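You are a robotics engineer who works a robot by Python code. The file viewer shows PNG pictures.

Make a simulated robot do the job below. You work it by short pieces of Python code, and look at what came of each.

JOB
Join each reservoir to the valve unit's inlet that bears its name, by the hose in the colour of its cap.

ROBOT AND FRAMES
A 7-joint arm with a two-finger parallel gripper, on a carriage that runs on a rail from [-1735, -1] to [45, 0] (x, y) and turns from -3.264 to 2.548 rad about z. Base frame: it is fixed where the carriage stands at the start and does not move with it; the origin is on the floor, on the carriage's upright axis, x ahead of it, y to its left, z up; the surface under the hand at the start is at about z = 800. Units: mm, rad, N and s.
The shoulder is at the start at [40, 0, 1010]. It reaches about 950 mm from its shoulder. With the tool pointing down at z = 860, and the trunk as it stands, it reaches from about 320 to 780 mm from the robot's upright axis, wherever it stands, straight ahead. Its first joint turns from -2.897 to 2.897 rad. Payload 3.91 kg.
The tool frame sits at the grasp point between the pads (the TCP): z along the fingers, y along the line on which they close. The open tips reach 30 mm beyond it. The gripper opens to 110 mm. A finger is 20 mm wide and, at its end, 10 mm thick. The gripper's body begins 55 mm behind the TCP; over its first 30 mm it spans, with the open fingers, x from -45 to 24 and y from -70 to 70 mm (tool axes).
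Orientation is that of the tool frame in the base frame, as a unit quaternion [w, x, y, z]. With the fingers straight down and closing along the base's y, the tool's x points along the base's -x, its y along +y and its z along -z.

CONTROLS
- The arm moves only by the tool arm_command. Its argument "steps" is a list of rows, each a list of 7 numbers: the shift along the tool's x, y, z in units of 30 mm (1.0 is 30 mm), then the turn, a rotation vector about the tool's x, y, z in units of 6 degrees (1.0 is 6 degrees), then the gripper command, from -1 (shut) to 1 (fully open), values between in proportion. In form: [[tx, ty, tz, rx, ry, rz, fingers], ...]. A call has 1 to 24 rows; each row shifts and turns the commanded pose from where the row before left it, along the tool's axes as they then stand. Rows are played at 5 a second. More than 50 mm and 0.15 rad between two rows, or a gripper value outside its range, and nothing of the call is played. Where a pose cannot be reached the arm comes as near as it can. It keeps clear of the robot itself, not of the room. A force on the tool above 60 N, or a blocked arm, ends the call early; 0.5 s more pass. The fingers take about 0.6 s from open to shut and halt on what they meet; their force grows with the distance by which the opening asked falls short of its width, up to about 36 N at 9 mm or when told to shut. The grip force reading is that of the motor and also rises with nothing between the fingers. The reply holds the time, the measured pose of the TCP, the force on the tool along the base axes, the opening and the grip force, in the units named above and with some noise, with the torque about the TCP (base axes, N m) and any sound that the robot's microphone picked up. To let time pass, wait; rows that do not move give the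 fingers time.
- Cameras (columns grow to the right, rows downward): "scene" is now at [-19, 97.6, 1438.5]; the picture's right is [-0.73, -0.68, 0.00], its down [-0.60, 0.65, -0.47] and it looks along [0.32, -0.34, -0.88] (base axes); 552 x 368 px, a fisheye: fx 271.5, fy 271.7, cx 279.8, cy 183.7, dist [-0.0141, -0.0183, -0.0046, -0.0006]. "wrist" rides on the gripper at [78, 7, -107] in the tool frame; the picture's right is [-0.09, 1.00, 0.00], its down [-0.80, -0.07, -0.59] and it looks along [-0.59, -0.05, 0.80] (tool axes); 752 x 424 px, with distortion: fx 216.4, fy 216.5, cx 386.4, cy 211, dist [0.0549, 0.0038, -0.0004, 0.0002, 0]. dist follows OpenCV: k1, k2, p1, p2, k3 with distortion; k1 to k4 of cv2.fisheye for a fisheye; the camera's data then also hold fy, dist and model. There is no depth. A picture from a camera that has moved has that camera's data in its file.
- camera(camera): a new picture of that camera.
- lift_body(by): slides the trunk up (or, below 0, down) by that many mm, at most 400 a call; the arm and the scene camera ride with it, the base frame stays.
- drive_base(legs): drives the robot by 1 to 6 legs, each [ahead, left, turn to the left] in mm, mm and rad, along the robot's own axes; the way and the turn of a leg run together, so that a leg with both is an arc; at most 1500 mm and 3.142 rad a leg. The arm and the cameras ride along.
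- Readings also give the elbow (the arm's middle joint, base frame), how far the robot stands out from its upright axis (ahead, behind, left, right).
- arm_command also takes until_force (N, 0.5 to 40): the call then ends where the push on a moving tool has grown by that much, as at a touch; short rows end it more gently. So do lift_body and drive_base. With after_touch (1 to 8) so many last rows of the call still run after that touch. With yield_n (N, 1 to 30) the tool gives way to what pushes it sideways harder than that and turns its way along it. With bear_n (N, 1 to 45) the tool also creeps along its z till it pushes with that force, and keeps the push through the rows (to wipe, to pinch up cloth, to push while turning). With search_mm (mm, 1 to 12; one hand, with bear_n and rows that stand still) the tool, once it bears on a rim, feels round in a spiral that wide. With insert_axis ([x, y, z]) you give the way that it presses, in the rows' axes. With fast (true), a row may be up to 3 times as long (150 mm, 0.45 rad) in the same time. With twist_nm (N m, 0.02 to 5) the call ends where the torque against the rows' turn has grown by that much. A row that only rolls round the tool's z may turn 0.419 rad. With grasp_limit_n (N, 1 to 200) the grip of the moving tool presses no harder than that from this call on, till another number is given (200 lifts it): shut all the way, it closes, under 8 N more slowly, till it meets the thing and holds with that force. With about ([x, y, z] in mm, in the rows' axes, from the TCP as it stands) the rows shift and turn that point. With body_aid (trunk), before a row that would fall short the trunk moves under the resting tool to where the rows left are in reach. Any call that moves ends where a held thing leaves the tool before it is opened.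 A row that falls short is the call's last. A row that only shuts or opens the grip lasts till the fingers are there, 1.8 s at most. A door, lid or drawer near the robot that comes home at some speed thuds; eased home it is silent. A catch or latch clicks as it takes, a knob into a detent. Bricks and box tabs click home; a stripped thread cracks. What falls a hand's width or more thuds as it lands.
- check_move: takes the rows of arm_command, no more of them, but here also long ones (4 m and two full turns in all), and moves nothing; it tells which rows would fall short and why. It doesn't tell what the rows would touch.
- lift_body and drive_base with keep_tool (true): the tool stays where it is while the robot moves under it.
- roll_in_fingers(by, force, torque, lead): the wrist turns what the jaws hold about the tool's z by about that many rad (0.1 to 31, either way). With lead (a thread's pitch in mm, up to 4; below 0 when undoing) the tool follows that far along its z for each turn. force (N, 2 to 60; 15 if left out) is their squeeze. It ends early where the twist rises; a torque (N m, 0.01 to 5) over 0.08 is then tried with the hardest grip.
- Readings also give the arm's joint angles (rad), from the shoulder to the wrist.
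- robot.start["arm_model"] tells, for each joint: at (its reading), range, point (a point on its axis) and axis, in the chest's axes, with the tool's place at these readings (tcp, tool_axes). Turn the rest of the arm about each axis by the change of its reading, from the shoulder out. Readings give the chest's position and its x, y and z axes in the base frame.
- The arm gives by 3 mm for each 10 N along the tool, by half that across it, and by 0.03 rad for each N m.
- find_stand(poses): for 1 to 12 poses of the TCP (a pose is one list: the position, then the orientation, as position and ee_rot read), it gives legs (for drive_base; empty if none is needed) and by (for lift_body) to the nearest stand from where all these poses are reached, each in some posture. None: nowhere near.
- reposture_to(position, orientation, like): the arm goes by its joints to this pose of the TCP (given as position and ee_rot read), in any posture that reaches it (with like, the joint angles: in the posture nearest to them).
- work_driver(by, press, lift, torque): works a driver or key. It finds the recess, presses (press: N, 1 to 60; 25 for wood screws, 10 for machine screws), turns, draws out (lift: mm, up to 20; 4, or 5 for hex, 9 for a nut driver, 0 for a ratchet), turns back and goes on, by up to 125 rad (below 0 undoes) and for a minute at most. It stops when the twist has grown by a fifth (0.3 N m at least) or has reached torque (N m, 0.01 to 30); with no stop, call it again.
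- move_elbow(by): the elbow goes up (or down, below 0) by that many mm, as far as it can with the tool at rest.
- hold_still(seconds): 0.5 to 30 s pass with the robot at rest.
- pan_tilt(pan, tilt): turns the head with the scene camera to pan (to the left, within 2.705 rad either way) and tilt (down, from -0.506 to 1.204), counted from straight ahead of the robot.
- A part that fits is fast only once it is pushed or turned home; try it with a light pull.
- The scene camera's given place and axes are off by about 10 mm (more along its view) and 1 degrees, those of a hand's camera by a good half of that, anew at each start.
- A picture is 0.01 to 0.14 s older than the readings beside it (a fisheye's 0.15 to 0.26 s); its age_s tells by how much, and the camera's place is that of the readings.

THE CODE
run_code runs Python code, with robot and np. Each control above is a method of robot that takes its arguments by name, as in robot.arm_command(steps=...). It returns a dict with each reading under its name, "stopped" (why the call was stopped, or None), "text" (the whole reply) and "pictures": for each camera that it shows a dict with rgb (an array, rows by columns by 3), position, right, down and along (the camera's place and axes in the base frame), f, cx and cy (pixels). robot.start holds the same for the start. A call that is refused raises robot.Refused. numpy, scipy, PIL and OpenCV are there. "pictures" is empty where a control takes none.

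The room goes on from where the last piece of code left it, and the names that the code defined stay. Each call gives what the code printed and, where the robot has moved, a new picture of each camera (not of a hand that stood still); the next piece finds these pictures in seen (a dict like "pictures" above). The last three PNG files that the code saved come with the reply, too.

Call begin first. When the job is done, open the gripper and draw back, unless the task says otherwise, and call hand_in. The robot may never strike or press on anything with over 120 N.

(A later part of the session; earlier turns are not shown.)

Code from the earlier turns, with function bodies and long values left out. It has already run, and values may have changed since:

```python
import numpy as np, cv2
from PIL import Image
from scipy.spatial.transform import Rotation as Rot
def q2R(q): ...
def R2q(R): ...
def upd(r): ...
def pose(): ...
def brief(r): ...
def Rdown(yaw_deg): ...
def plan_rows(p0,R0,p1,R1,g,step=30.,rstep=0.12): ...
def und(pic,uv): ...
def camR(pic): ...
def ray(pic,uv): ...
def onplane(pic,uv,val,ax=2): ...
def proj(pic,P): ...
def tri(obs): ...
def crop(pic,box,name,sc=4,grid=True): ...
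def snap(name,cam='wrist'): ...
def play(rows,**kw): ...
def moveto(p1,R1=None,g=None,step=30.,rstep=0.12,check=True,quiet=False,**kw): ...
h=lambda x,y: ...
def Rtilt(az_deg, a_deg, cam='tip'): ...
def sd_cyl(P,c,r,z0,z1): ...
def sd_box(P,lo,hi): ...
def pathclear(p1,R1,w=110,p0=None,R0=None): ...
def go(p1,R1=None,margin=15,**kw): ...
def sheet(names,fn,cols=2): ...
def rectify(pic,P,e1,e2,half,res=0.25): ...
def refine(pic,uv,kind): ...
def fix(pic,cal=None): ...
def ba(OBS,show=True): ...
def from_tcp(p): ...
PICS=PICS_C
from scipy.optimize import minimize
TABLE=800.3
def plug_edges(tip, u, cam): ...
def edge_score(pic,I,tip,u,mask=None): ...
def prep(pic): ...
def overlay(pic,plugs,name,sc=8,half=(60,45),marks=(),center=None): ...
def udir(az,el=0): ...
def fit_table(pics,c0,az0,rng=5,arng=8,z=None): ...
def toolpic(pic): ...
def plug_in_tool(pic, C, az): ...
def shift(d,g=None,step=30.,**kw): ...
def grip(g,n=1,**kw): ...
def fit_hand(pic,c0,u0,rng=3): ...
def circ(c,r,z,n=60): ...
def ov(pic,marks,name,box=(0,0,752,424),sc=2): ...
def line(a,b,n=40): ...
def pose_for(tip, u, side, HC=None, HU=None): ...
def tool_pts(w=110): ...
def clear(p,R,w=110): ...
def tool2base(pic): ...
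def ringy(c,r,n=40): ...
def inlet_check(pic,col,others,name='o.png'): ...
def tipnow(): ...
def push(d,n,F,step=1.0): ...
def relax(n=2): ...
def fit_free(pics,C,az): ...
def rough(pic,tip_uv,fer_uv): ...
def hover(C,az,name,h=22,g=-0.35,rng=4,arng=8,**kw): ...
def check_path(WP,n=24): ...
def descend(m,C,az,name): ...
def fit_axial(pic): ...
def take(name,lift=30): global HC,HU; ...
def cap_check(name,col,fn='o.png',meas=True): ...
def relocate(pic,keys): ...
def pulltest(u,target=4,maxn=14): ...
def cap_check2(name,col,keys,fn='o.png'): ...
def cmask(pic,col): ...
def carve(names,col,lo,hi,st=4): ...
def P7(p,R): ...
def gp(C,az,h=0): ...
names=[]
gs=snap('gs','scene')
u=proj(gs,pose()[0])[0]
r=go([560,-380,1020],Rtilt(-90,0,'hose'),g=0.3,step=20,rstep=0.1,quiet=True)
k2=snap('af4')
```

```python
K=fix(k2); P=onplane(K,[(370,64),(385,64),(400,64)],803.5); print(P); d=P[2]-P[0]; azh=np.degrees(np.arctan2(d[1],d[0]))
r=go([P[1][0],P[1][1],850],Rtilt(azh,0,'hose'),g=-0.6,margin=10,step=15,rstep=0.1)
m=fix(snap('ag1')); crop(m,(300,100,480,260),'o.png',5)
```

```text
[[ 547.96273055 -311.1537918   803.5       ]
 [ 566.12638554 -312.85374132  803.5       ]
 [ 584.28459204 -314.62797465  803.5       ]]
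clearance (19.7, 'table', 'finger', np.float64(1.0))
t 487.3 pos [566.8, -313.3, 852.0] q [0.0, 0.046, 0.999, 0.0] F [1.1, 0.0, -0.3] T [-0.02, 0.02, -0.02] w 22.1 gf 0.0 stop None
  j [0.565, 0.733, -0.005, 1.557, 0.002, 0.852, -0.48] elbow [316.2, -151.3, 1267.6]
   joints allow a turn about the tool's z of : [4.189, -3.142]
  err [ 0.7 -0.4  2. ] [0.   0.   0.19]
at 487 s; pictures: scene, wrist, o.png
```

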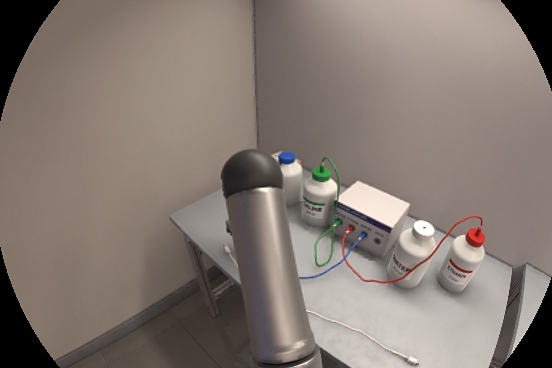

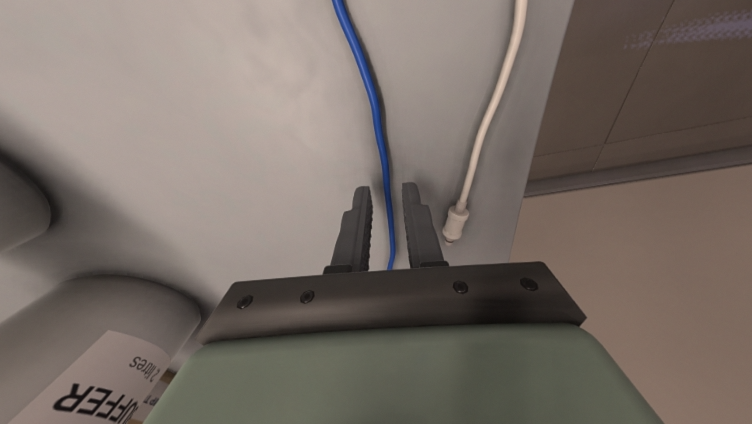

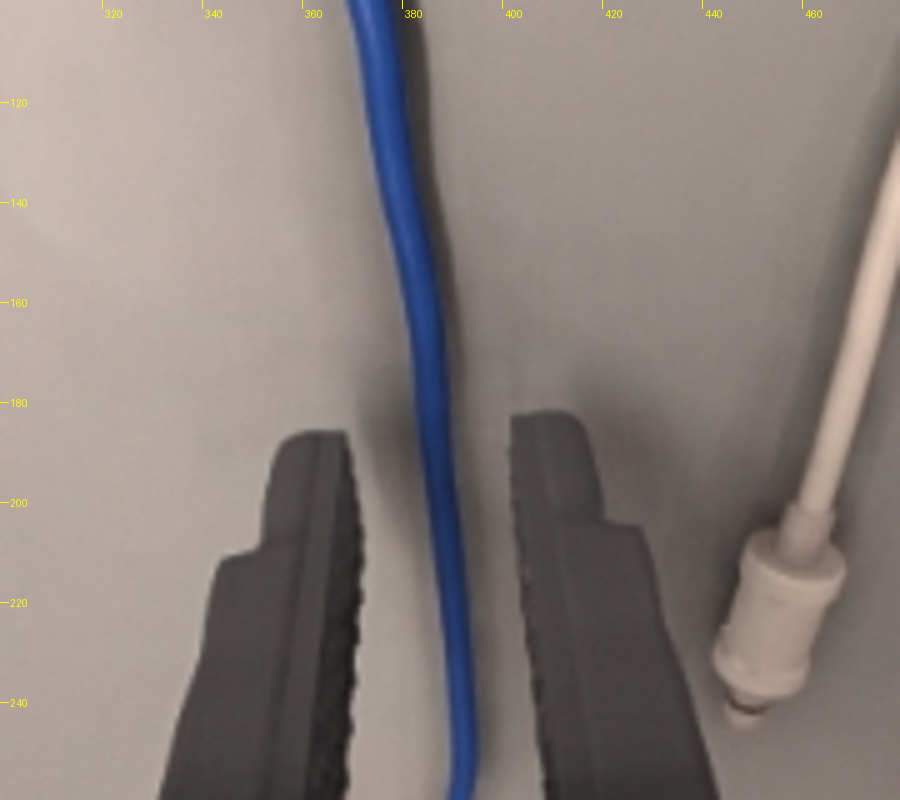

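```python
r=shift([0,0,-15],step=6); r=shift([0,0,-9],step=1,until_force=2.5); print(r['position'])
r=grip(-1,3,grasp_limit_n=15); print(r['grip_width'],r['grasp_force'])
names=[]
for i,p in enumerate(([570,-330,910],[580,-345,990],[580,-350,1080])):
    r=go(p,Rtilt(azh,0,'hose'),step=8,margin=-2,quiet=True); r=upd(robot.hold_still(seconds=1.5)); snap(f'ah{i}'); names.append(f'ah{i}'); print(r['grip_width'],r['mean force'])
Image.fromarray(np.hstack([np.array(crop(PICS[n],(296,110,476,290),'c.png',3)) for n in names])).save('c.png')
gs=snap('gs','scene'); u=proj(gs,pose()[0])[0]; crop(gs,(u[0]-70,u[1]-40,u[0]+130,u[1]+120),'s.png',5)
```

```text
STOPPED stopped in row 8: the force on the tool changed by as much as was asked; the commanded pose now lies on the row's line, as far along as the tool got
[566.2, -312.9, 830.2]
4.9 16.0
4.9 [0.12, 0.17, -0.3]
4.9 [0.13, -0.13, -0.32]
4.9 [0.02, 0.07, -0.28]
at 506 s; pictures: scene, wrist, c.png, s.png
```

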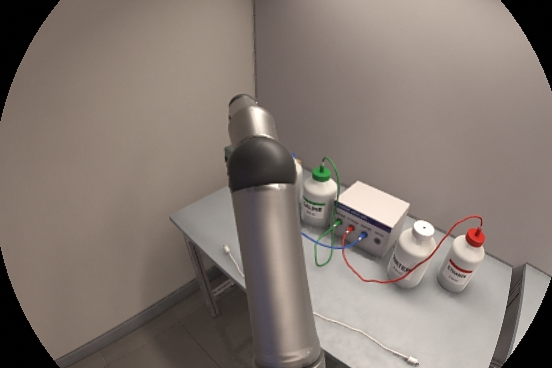

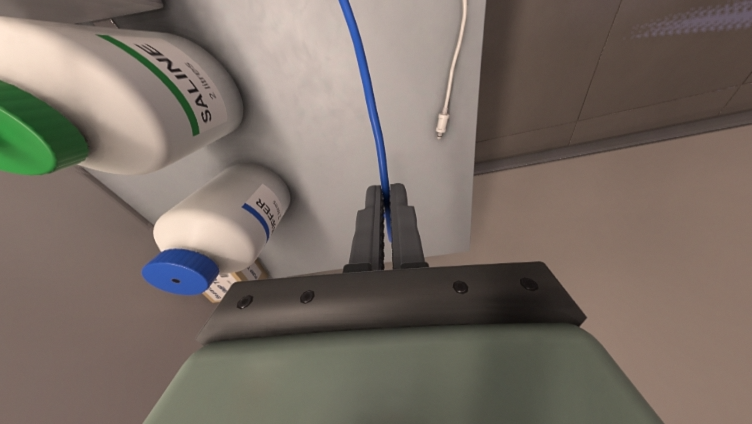

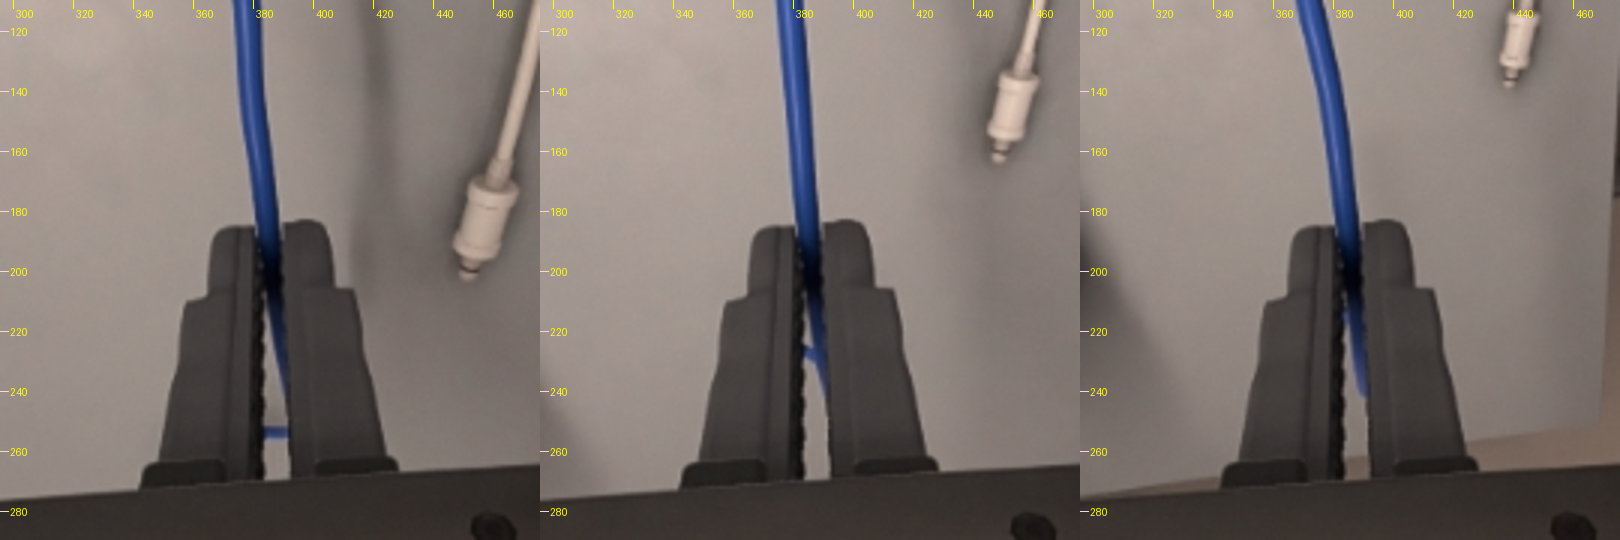

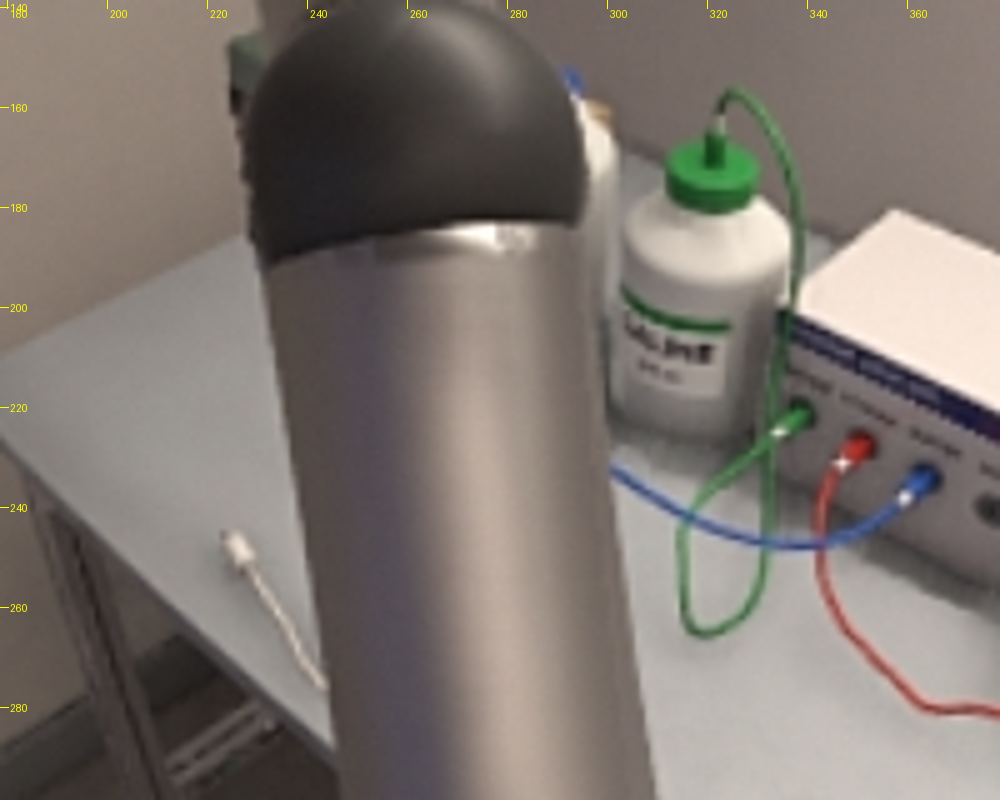

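```python
R1=Rot.from_rotvec(udir(azh)*np.radians(20)).as_matrix()@Rtilt(azh,15,'hose')
r=go([570,-340,1070],R1,step=8,rstep=0.04,quiet=True); r=upd(robot.hold_still(seconds=2)); m=snap('ai1'); crop(m,(256,110,526,290),'o.png',5)
```

```text
at 511 s; pictures: scene, wrist, o.png
```

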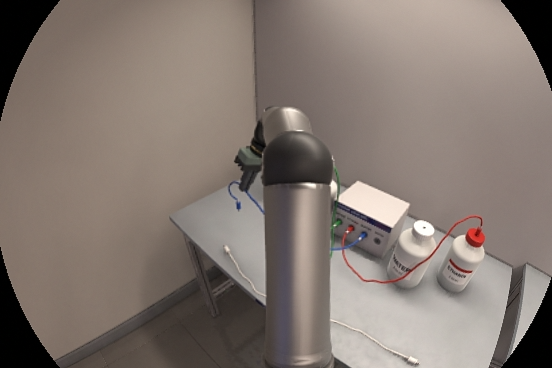

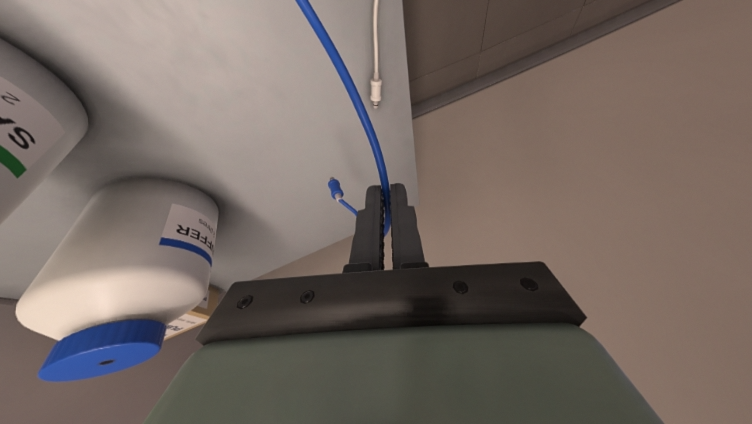

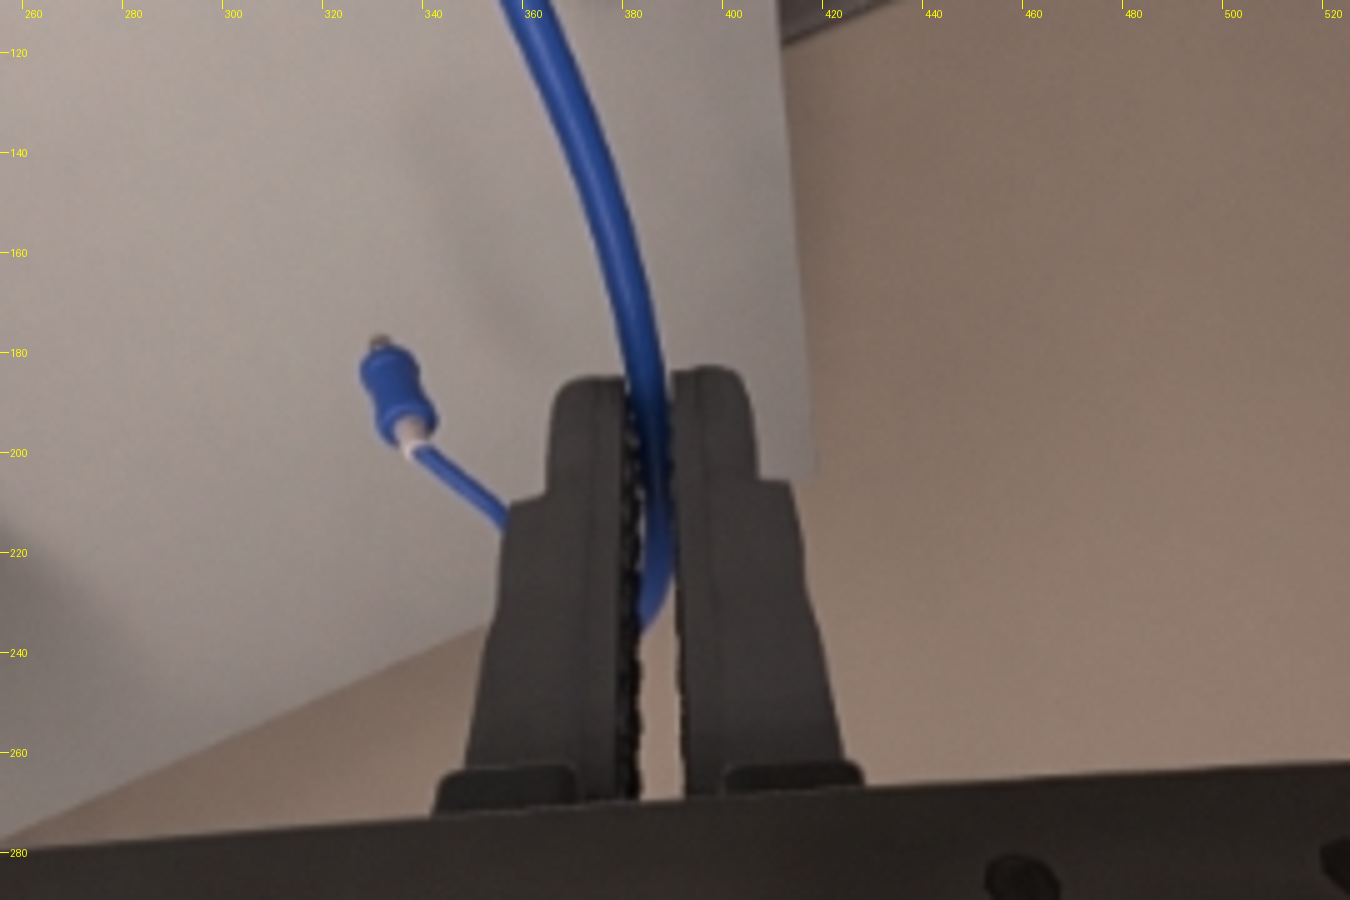

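```python
r=go([620,-370,1030],Rtilt(-5,0,'hose'),step=8,rstep=0.04,quiet=True); r=upd(robot.hold_still(seconds=1))
r=go([590,-365,940],Rtilt(-5,0,'hose'),step=5,quiet=True)
r=go([520,-350,836],Rtilt(-5,0,'hose'),step=5,quiet=True,margin=2)
r=grip(-0.6,2,grasp_limit_n=200); r=shift([0,0,40],step=8)
r=go([600,-380,980],Rtilt(-90,0,'hose'),g=0.3,step=20,rstep=0.1,quiet=True); k2=snap('aj1'); crop(k2,(0,0,752,424),'o2.png',2)
```

```text
at 531 s; pictures: scene, wrist, o2.png
```

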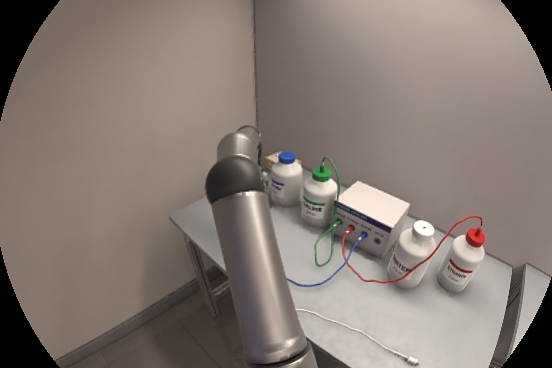

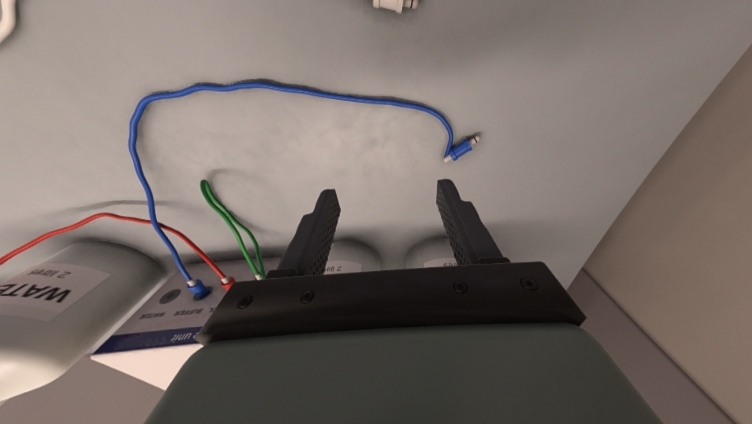

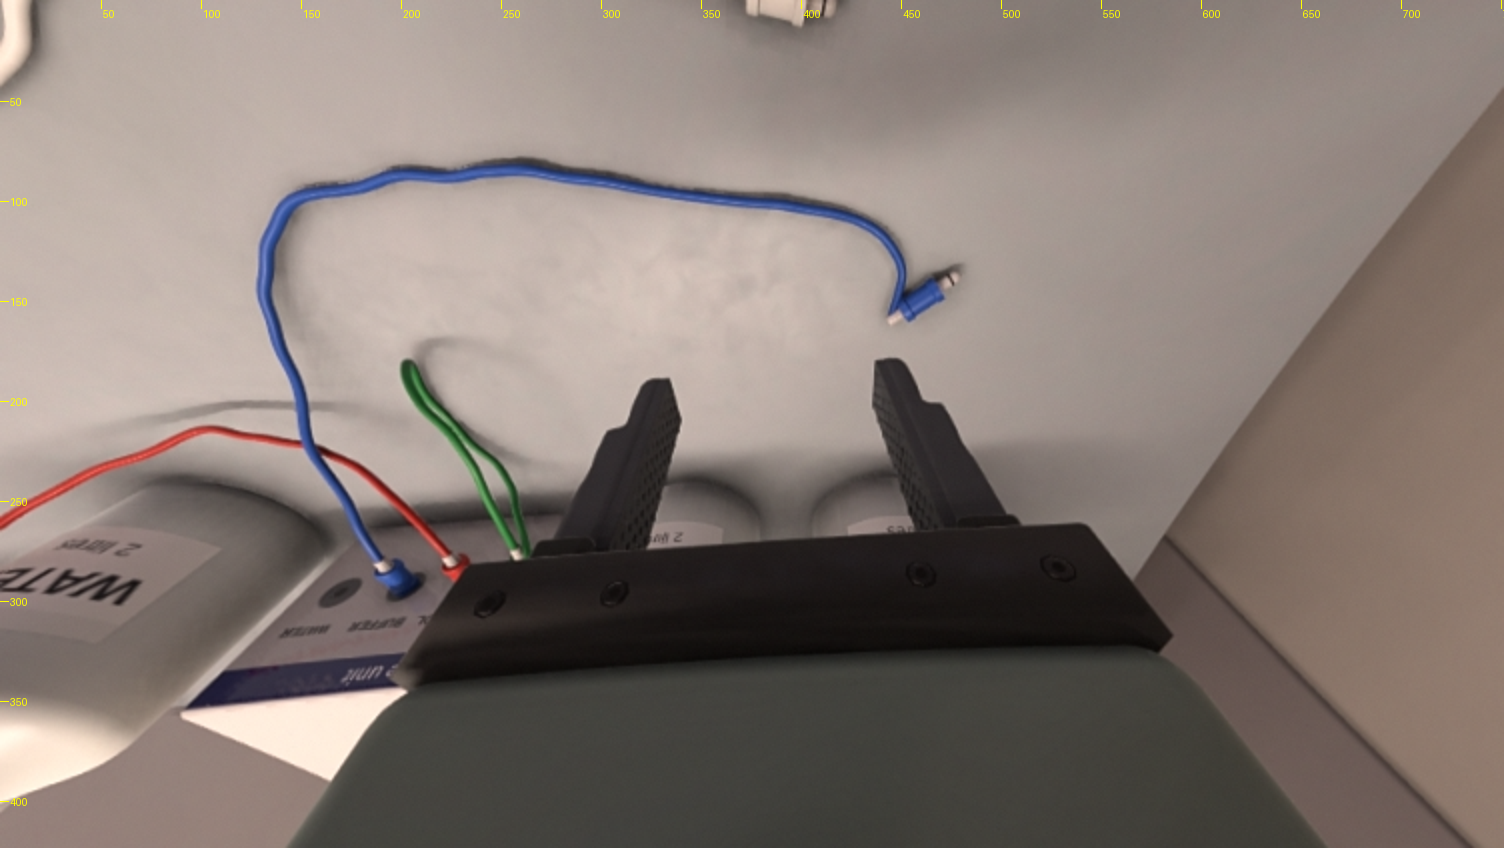

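```python
K=fix(k2); C,az=rough(K,(479.5,136.5),(444,160)); C,az,sc=fit_table([K],C,az,4,8); print(C,az)
overlay(K,[(C+28*udir(az),udir(az))],'o2.png',half=(50,50))
m,C,az=hover(C,az,'ak1',h=22,g=-0.45,step=15,rstep=0.08)
crop(PICS['ai1'],(318,168,368,218),'c.png',14)
```

```text
len 49.8
[ 693.42286242 -407.38108787  808.7       ] 31.364102494582134
clearance (22.9, 'table', 'finger', np.float64(1.0))
t 536.9 pos [687.0, -411.8, 855.4] q [0.127, -0.272, 0.953, 0.033] F [0.2, 0.4, 0.9] T [-0.01, 0.01, 0.03] w 30.2 gf 0.1 stop None
  j [0.733, 1.136, 0.197, 0.775, 0.072, 1.14, -1.241] elbow [353.2, -234.5, 1132.7]
   joints allow a turn about the tool's z of : [4.538, -1.92]
  err [-0.9 -1.1  0.6] [-0.26 -0.25  0.45]
plug [ 693.7 -407.9  808.7] 34.4 -5.22
at 537 s; pictures: scene, wrist, o2.png, o.png, c.png
```

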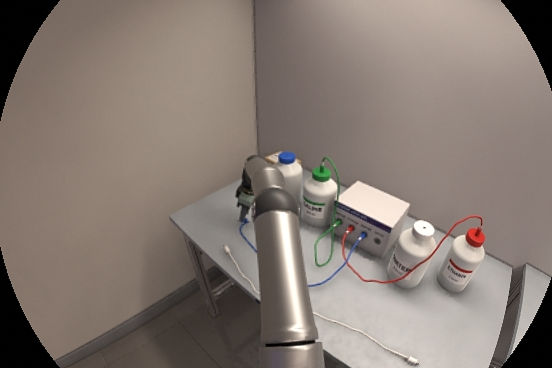

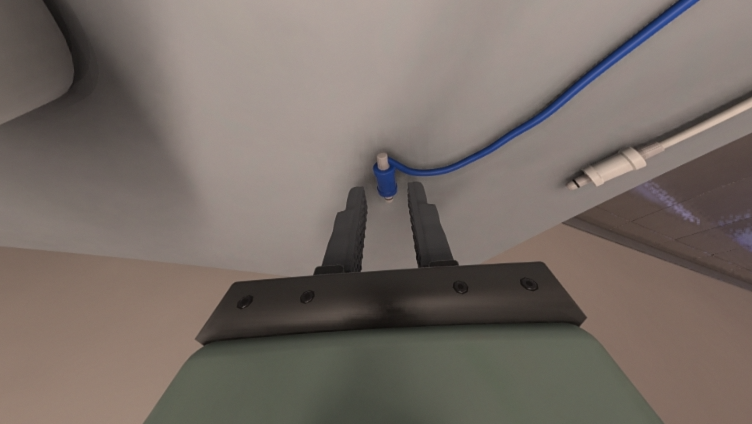

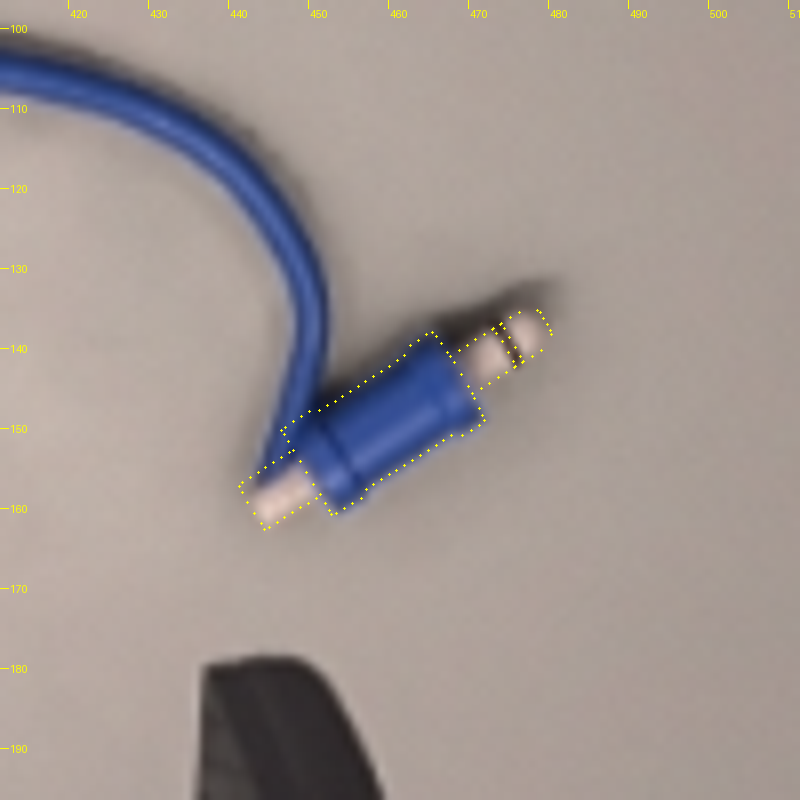

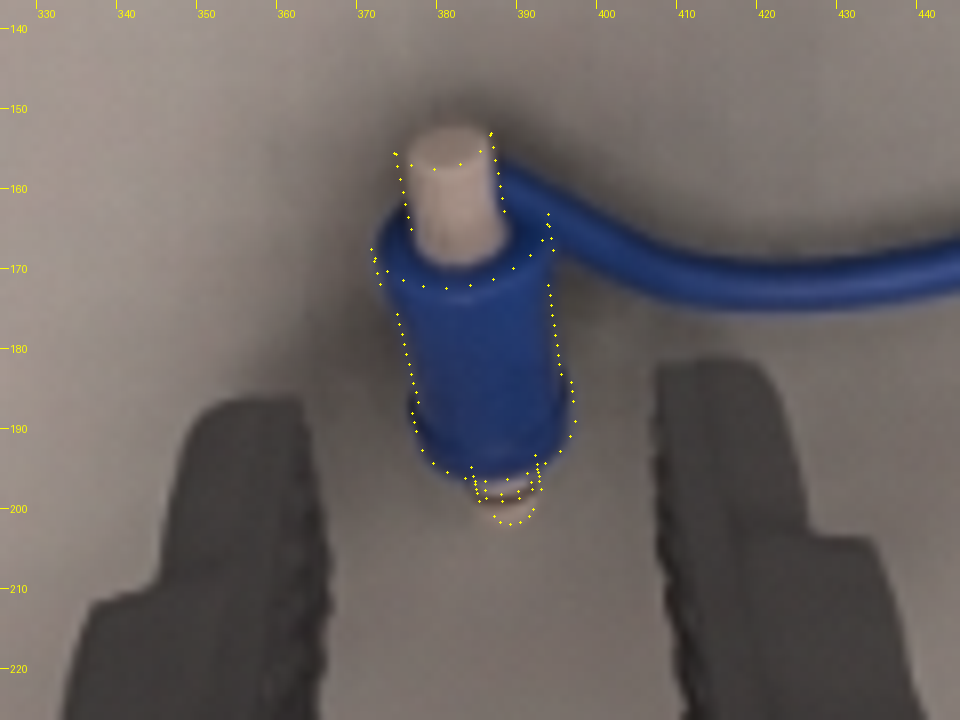

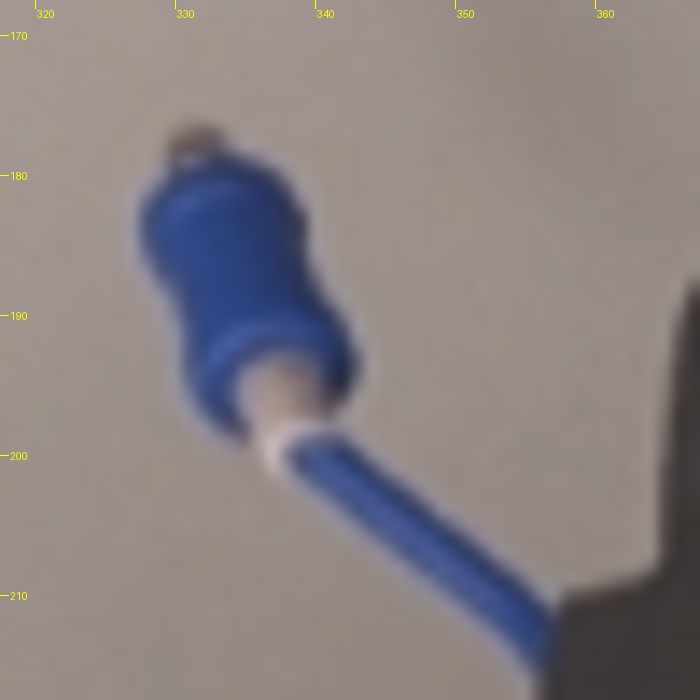

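```python
Rg=Rtilt(az,0,'hose'); tgt=C+1.5*udir(az)
t=robot.find_stand(poses=[P7([tgt[0],tgt[1],836],Rg),P7([tgt[0],tgt[1],860],Rg)])['text']; print(t)
print(check_path([([tgt[0],tgt[1],855],Rg),([tgt[0],tgt[1],832],Rg)]))
```

```text
legs: None
by: None
every row is in reach
at 537 s; pictures: scene, wrist
```

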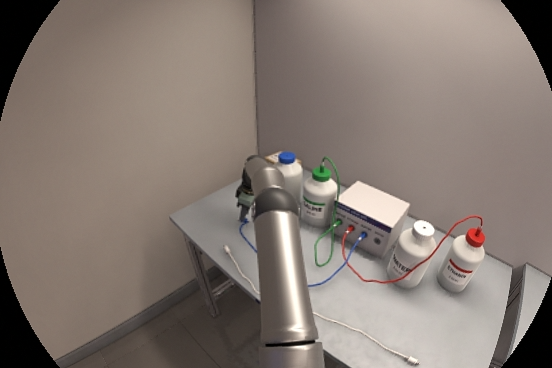

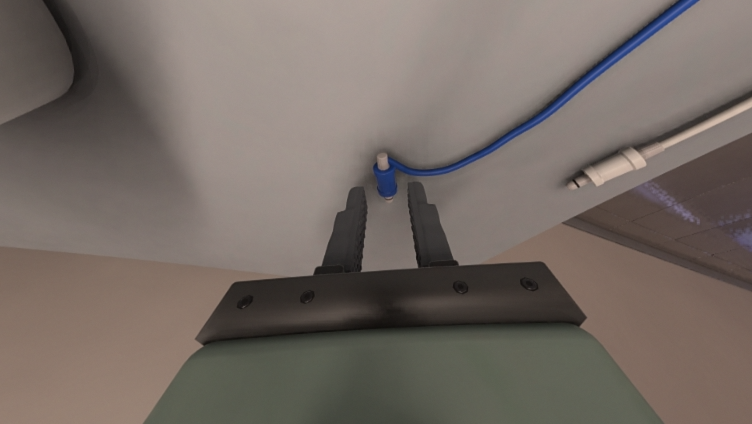

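```python
r=go([tgt[0],tgt[1],853],Rg,g=-0.56,step=6,rstep=0.04,margin=8)
m=fix(snap('ak2')); C,az,sc=fit_table([m],C,az,3,4); ct,ut=plug_in_tool(m,C,az); print(C,az,ct,ut)
p,R=pose(); d=R@(ct-np.array([1.0,0,28]))
r=shift([d[0],d[1],d[2]+5],step=5); r=shift([0,0,-10],step=1.0,until_force=3.5); print(r['position'],r['wrist_force'],r['joint angles'])
m=fix(snap('ak3')); C3,az3,sc=fit_table([m],C,az,3,4); print(C3,az3,plug_in_tool(m,C3,az3)); overlay(m,[(C3+28*udir(az3),udir(az3))],'o.png')
```

```text
clearance (22.6, 'table', 'finger', np.float64(0.7))
t 538.6 pos [695.4, -406.8, 853.3] q [0.003, -0.295, 0.955, -0.001] F [-0.1, -0.2, 0.7] T [-0.02, 0.02, 0.01] w 24.4 gf 0.0 stop None
  j [0.599, 1.283, 0.073, 0.452, -0.066, 1.403, -1.168] elbow [385.8, -210.5, 1080.9]
   joints allow a turn about the tool's z of : [4.189, -1.92]
  err [0.5 0.3 0.3] [-0.01 -0.36 -0.09]
[ 692.07509373 -408.74391327  808.7       ] 33.308153812822596 [ 3.84178365 -1.30555493 44.50399543] [-0.9997986  -0.01932174  0.00542423]
STOPPED stopped in row 10: the force on the tool changed by as much as was asked; the commanded pose now lies on the row's line, as far along as the tool got
[694.1, -409.5, 836.4] [0.1, -0.8, 1.2] [0.604, 1.295, 0.073, 0.473, -0.066, 1.368, -1.171]
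[ 692.2341499 -405.4780089  808.7      ] 35.39113955965749 (array([ 0.25906524,  2.3054944 , 26.67982821]), array([-0.99981027,  0.0184737 ,  0.00617593]))
at 542 s; pictures: scene, wrist, o.png
```

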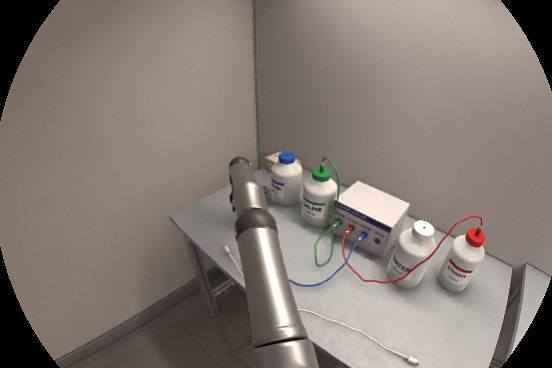

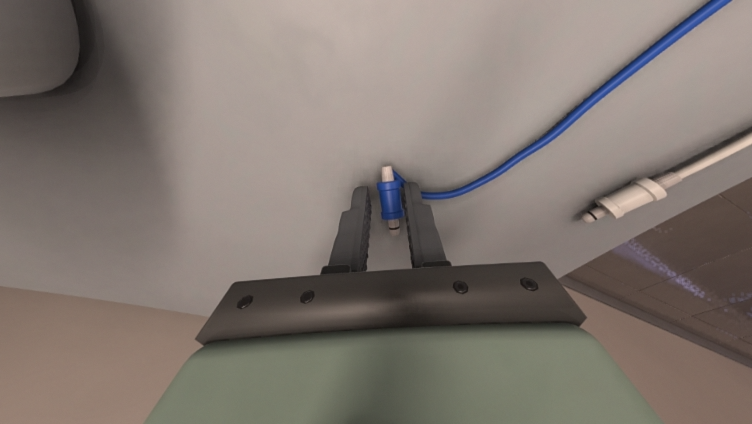

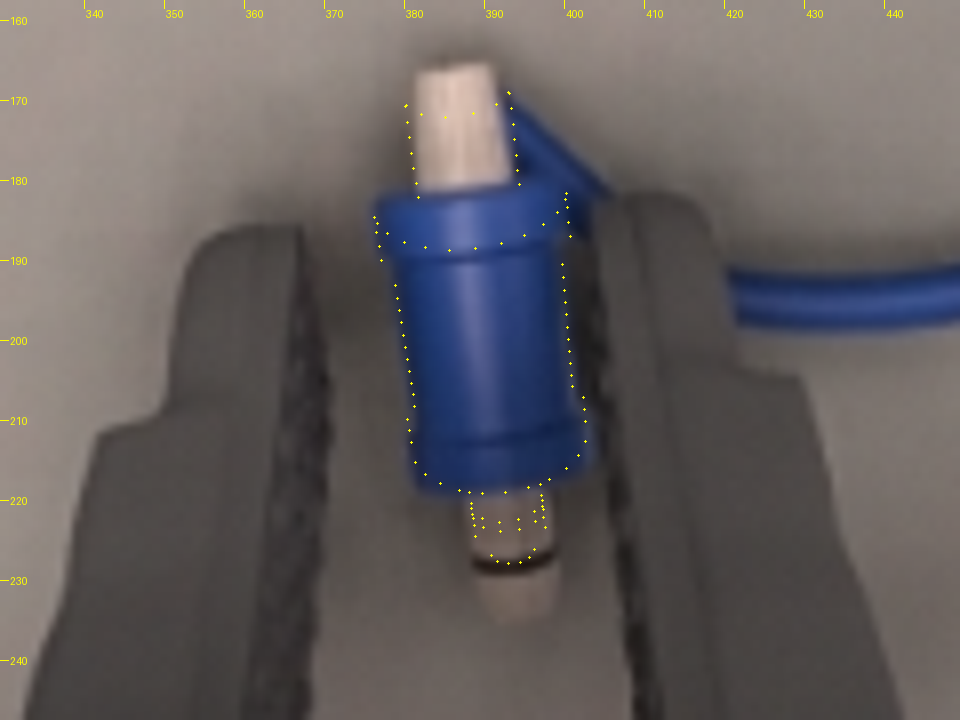

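```python
def fit_free2(pics,C,az,els=(15,25,35),zs=(0,)):
    Is=[prep(p) for p in pics]
    def f(x):
        u=udir(x[3],x[4]);return -sum(edge_score(p,I,x[:3]+28*u,u) for p,I in zip(pics,Is))
    G=[]
    for el in els:
        for t in np.arange(-5,5.1,1.25):
            for l in(-3,-1.5,0,1.5,3):
                e_=np.radians(el); G.append(np.r_[(C+t*udir(az)+l*udir(az+90))[:2],TABLE+8.4*np.cos(e_)+12.5*np.sin(e_),az,el])
    def fc(y):
        e_=np.radians(y[3]); return f(np.r_[y[0],y[1],TABLE+8.4*np.cos(e_)+12.5*np.sin(e_),y[2],y[3]])
    G.sort(key=f)
    o=min((minimize(fc,g[[0,1,3,4]],method='Nelder-Mead',options=dict(initial_simplex=g[[0,1,3,4]]+np.vstack([np.zeros(4),np.diag([.6,.6,2,2])]),xatol=.03,fatol=1e-3)) for g in G[:5]),key=lambda o:o.fun)
    y=o.x;e_=np.radians(y[3]);return np.array([y[0],y[1],TABLE+8.4*np.cos(e_)+12.5*np.sin(e_)]),y[2],y[3],o.fun
Cn,an,en,sn=fit_free2([m],C3,az3,els=(15,20,25,30,35,40)); print(Cn,an,en,sn)
overlay(m,[(Cn+28*udir(an,en),udir(an,en))],'o2.png')
r=shift([0,0,18],step=2)
m=fix(snap('ak4')); C,az,sc=fit_table([m],C,az,4,8); print(C,az,sc); overlay(m,[(C+28*udir(az),udir(az))],'o.png')
```

```text
[ 690.27221999 -406.69946946  812.72757477] 37.242519083888865 21.706914556007128 -5.6708879470825195
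[ 691.52337777 -406.61478049  808.7       ] 34.71953625562723 -5.466240882873535
at 544 s; pictures: scene, wrist, o2.png, o.png
```

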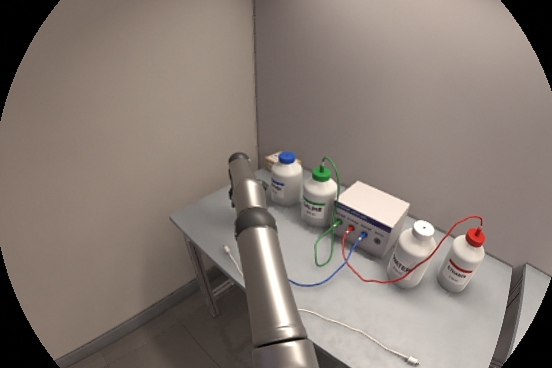

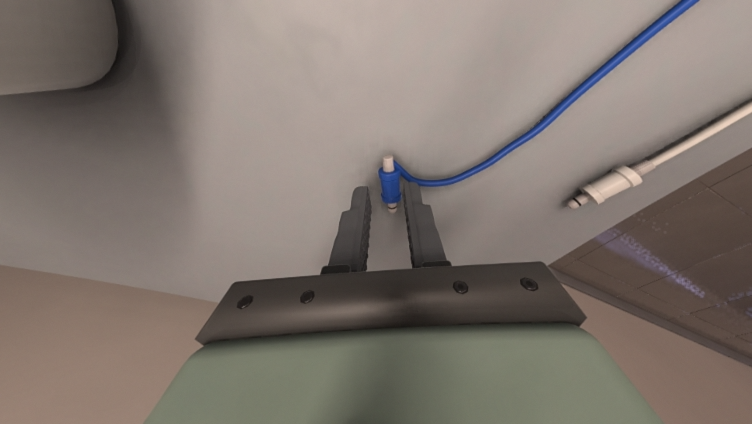

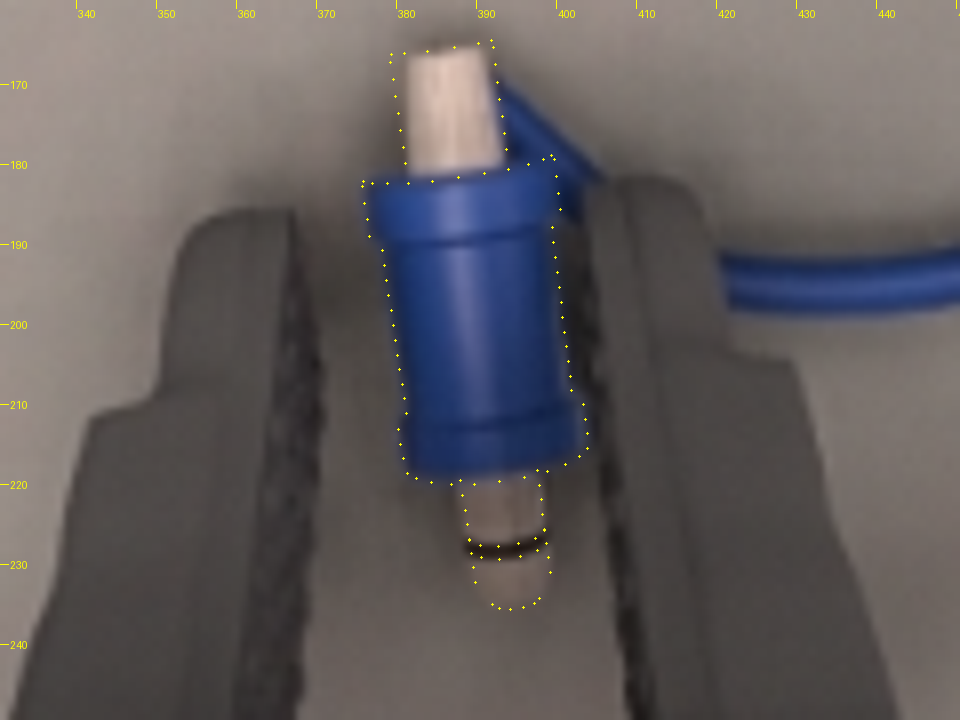

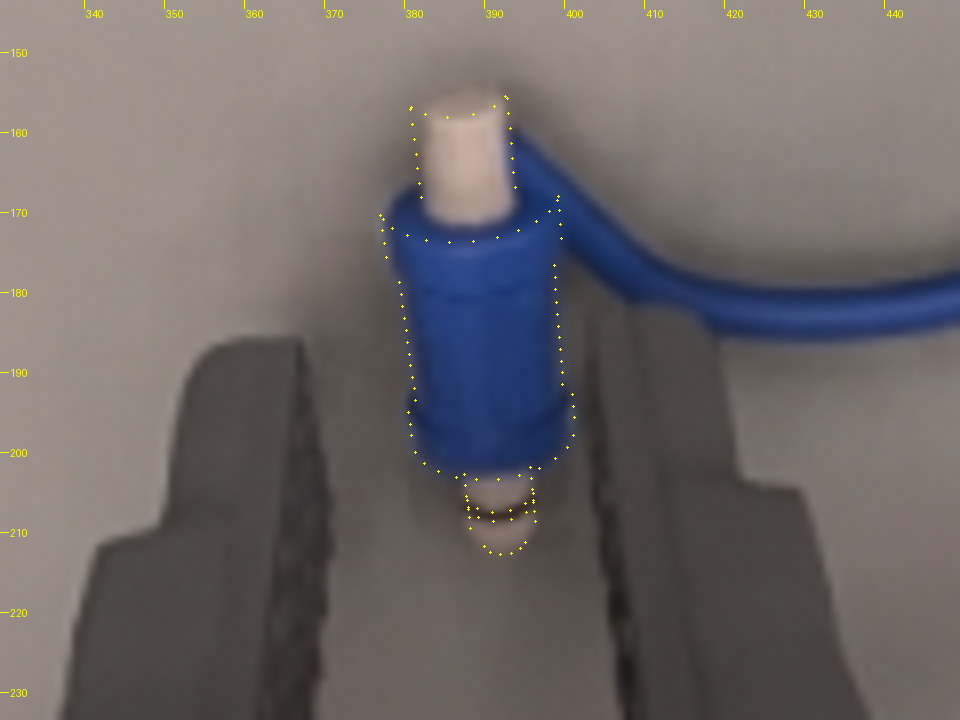

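```python
Rg=Rtilt(az+1,23,'hose'); corner=np.r_[(C-6.3*udir(az))[:2],806.3]; pg=corner-Rg@np.array([10,0,30.])
r=go(pg+[0,0,16],Rg,g=-0.56,step=6,rstep=0.04,margin=8)
m=fix(snap('al1')); C,az,sc=fit_table([m],C,az,3,4); print(C,az)
o,M=tool2base(m); d=np.r_[(C-6.3*udir(az)+1.0*udir(az+90))[:2],806.3]-(o+M@np.array([10,0,30.])); print(d)
r=shift([d[0],d[1],d[2]+6],step=4); r=shift([0,0,-11],step=1.0,until_force=3.5); print(r['position'],r['wrist_force'])
m=fix(snap('al2')); Cn,an,en,sn=fit_free2([m],C,az,els=(5,10,15,20,25,30)); print(Cn,an,en,sn)
tp=toolpic(m); Mx=camR(tp)@camR(m).T; ct=tp['position']+Mx@(Cn-m['position']); ut=Mx@udir(an,en); print('in tool',ct.round(1),ut.round(3))
overlay(m,[(Cn+28*udir(an,en),udir(an,en))],'o.png')
```

```text
clearance (21.5, 'table', 'finger', np.float64(0.33))
t 546.7 pos [683.9, -411.0, 855.4] q [0.186, -0.3, 0.934, 0.063] F [0.4, 0.6, 0.6] T [-0.01, 0.04, -0.01] w 24.3 gf 0.1 stop None
  j [0.81, 1.136, 0.286, 0.815, 0.14, 1.114, -1.379] elbow [334.3, -255.6, 1135.1]
   joints allow a turn about the tool's z of : [4.712, -1.745]
  err [-0.4  0.7  1.6] [ 0.07  0.5  -0.03]
[ 690.34729343 -407.53759266  808.7       ] 34.03204242288953
[ -0.82370787  -1.21165135 -17.75106227]
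STOPPED stopped in row 11: the force on the tool changed by as much as was asked; the commanded pose now lies on the row's line, as far along as the tool got
[683.5, -412.3, 835.8] [-0.5, 0.3, 1.9]
[ 694.46681201 -404.47341418  810.6638729 ] 32.964001493170215 9.58372648661203 -5.544671058654785
in tool [-1.9 -1.4 28.8] [-0.973 -0.044  0.226]
at 550 s; pictures: scene, wrist, o.png
```

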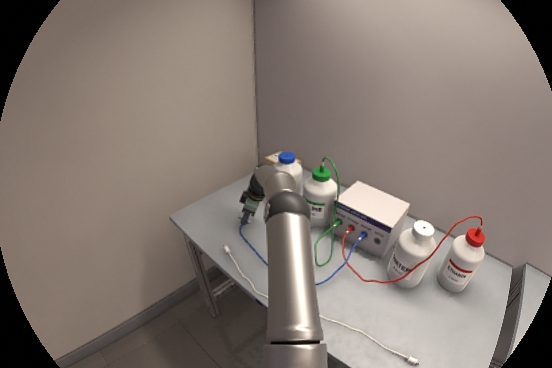

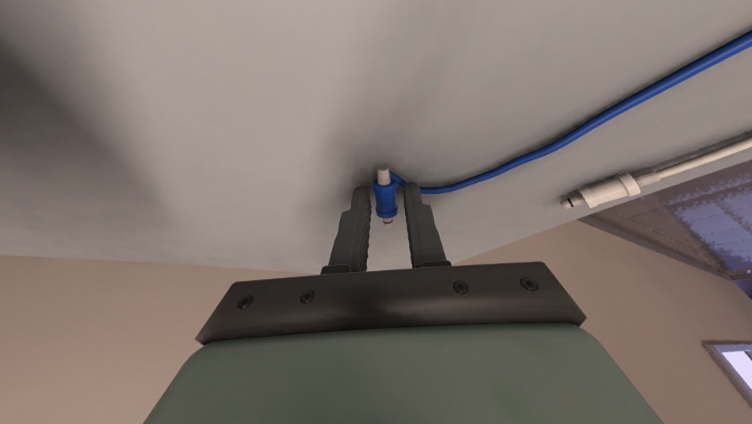

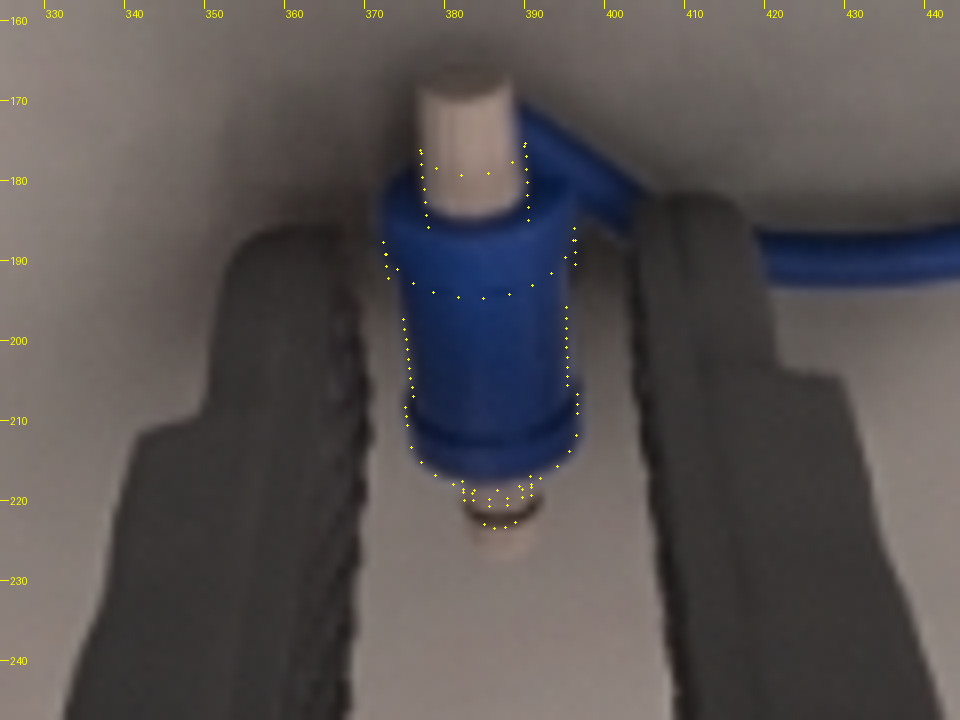

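```python
Cn,an,en,sn=fit_free2([m],C-2*udir(az),az,els=(19,21,23,25,27)); print(Cn,an,en,sn)
ct=tp['position']+Mx@(Cn-m['position']); ut=Mx@udir(an,en); print('in tool',ct.round(1),ut.round(3))
overlay(m,[(Cn+28*udir(an,en),udir(an,en))],'o.png')
```

```text
[ 689.00010935 -407.94180251  812.68179989] 33.91975266811502 21.39980777311648 -5.417501926422119
in tool [ 3.3 -1.  24.4] [-0.999 -0.025  0.022]
at 550 s; pictures: o.png
```

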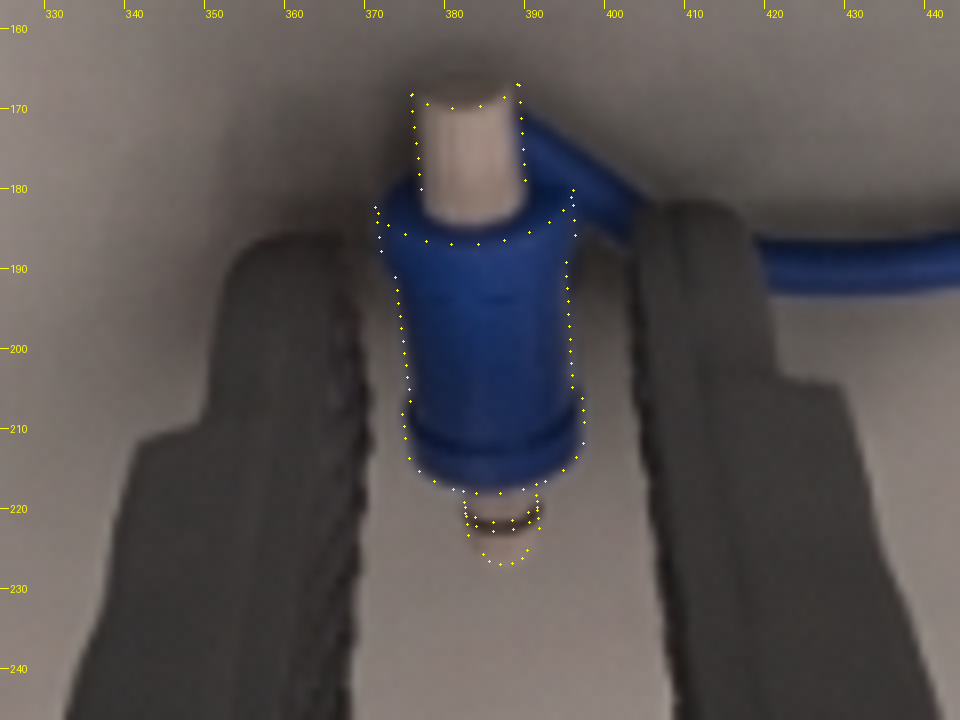

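```python
r=shift([0,0,7],step=2); r=shift(-2.3*udir(az)-0.5*udir(az+90),step=1.2); r=shift([0,0,-11],step=1.0,until_force=3.5); print(r['position'],r['wrist_force'])
m=fix(snap('al3')); Cn,an,en,sn=fit_free2([m],Cn,an,els=(19,21,23,25)); print(Cn,an,en,sn)
tp=toolpic(m); Mx=camR(tp)@camR(m).T; ct=tp['position']+Mx@(Cn-m['position']); ut=Mx@udir(an,en); print('in tool',ct.round(1),ut.round(3))
overlay(m,[(Cn+28*udir(an,en),udir(an,en))],'o.png',half=(45,45))
```

```text
STOPPED stopped in row 11: the force on the tool changed by as much as was asked; the commanded pose now lies on the row's line, as far along as the tool got
[681.8, -413.4, 835.5] [0.7, 0.7, 2.1]
[ 689.67214615 -407.83504216  812.77795354] 33.338512988150796 22.047713598987965 -5.39050817489624
in tool [ 0.8 -0.4 24.9] [-0.999 -0.035  0.012]
at 555 s; pictures: scene, wrist, o.png
```

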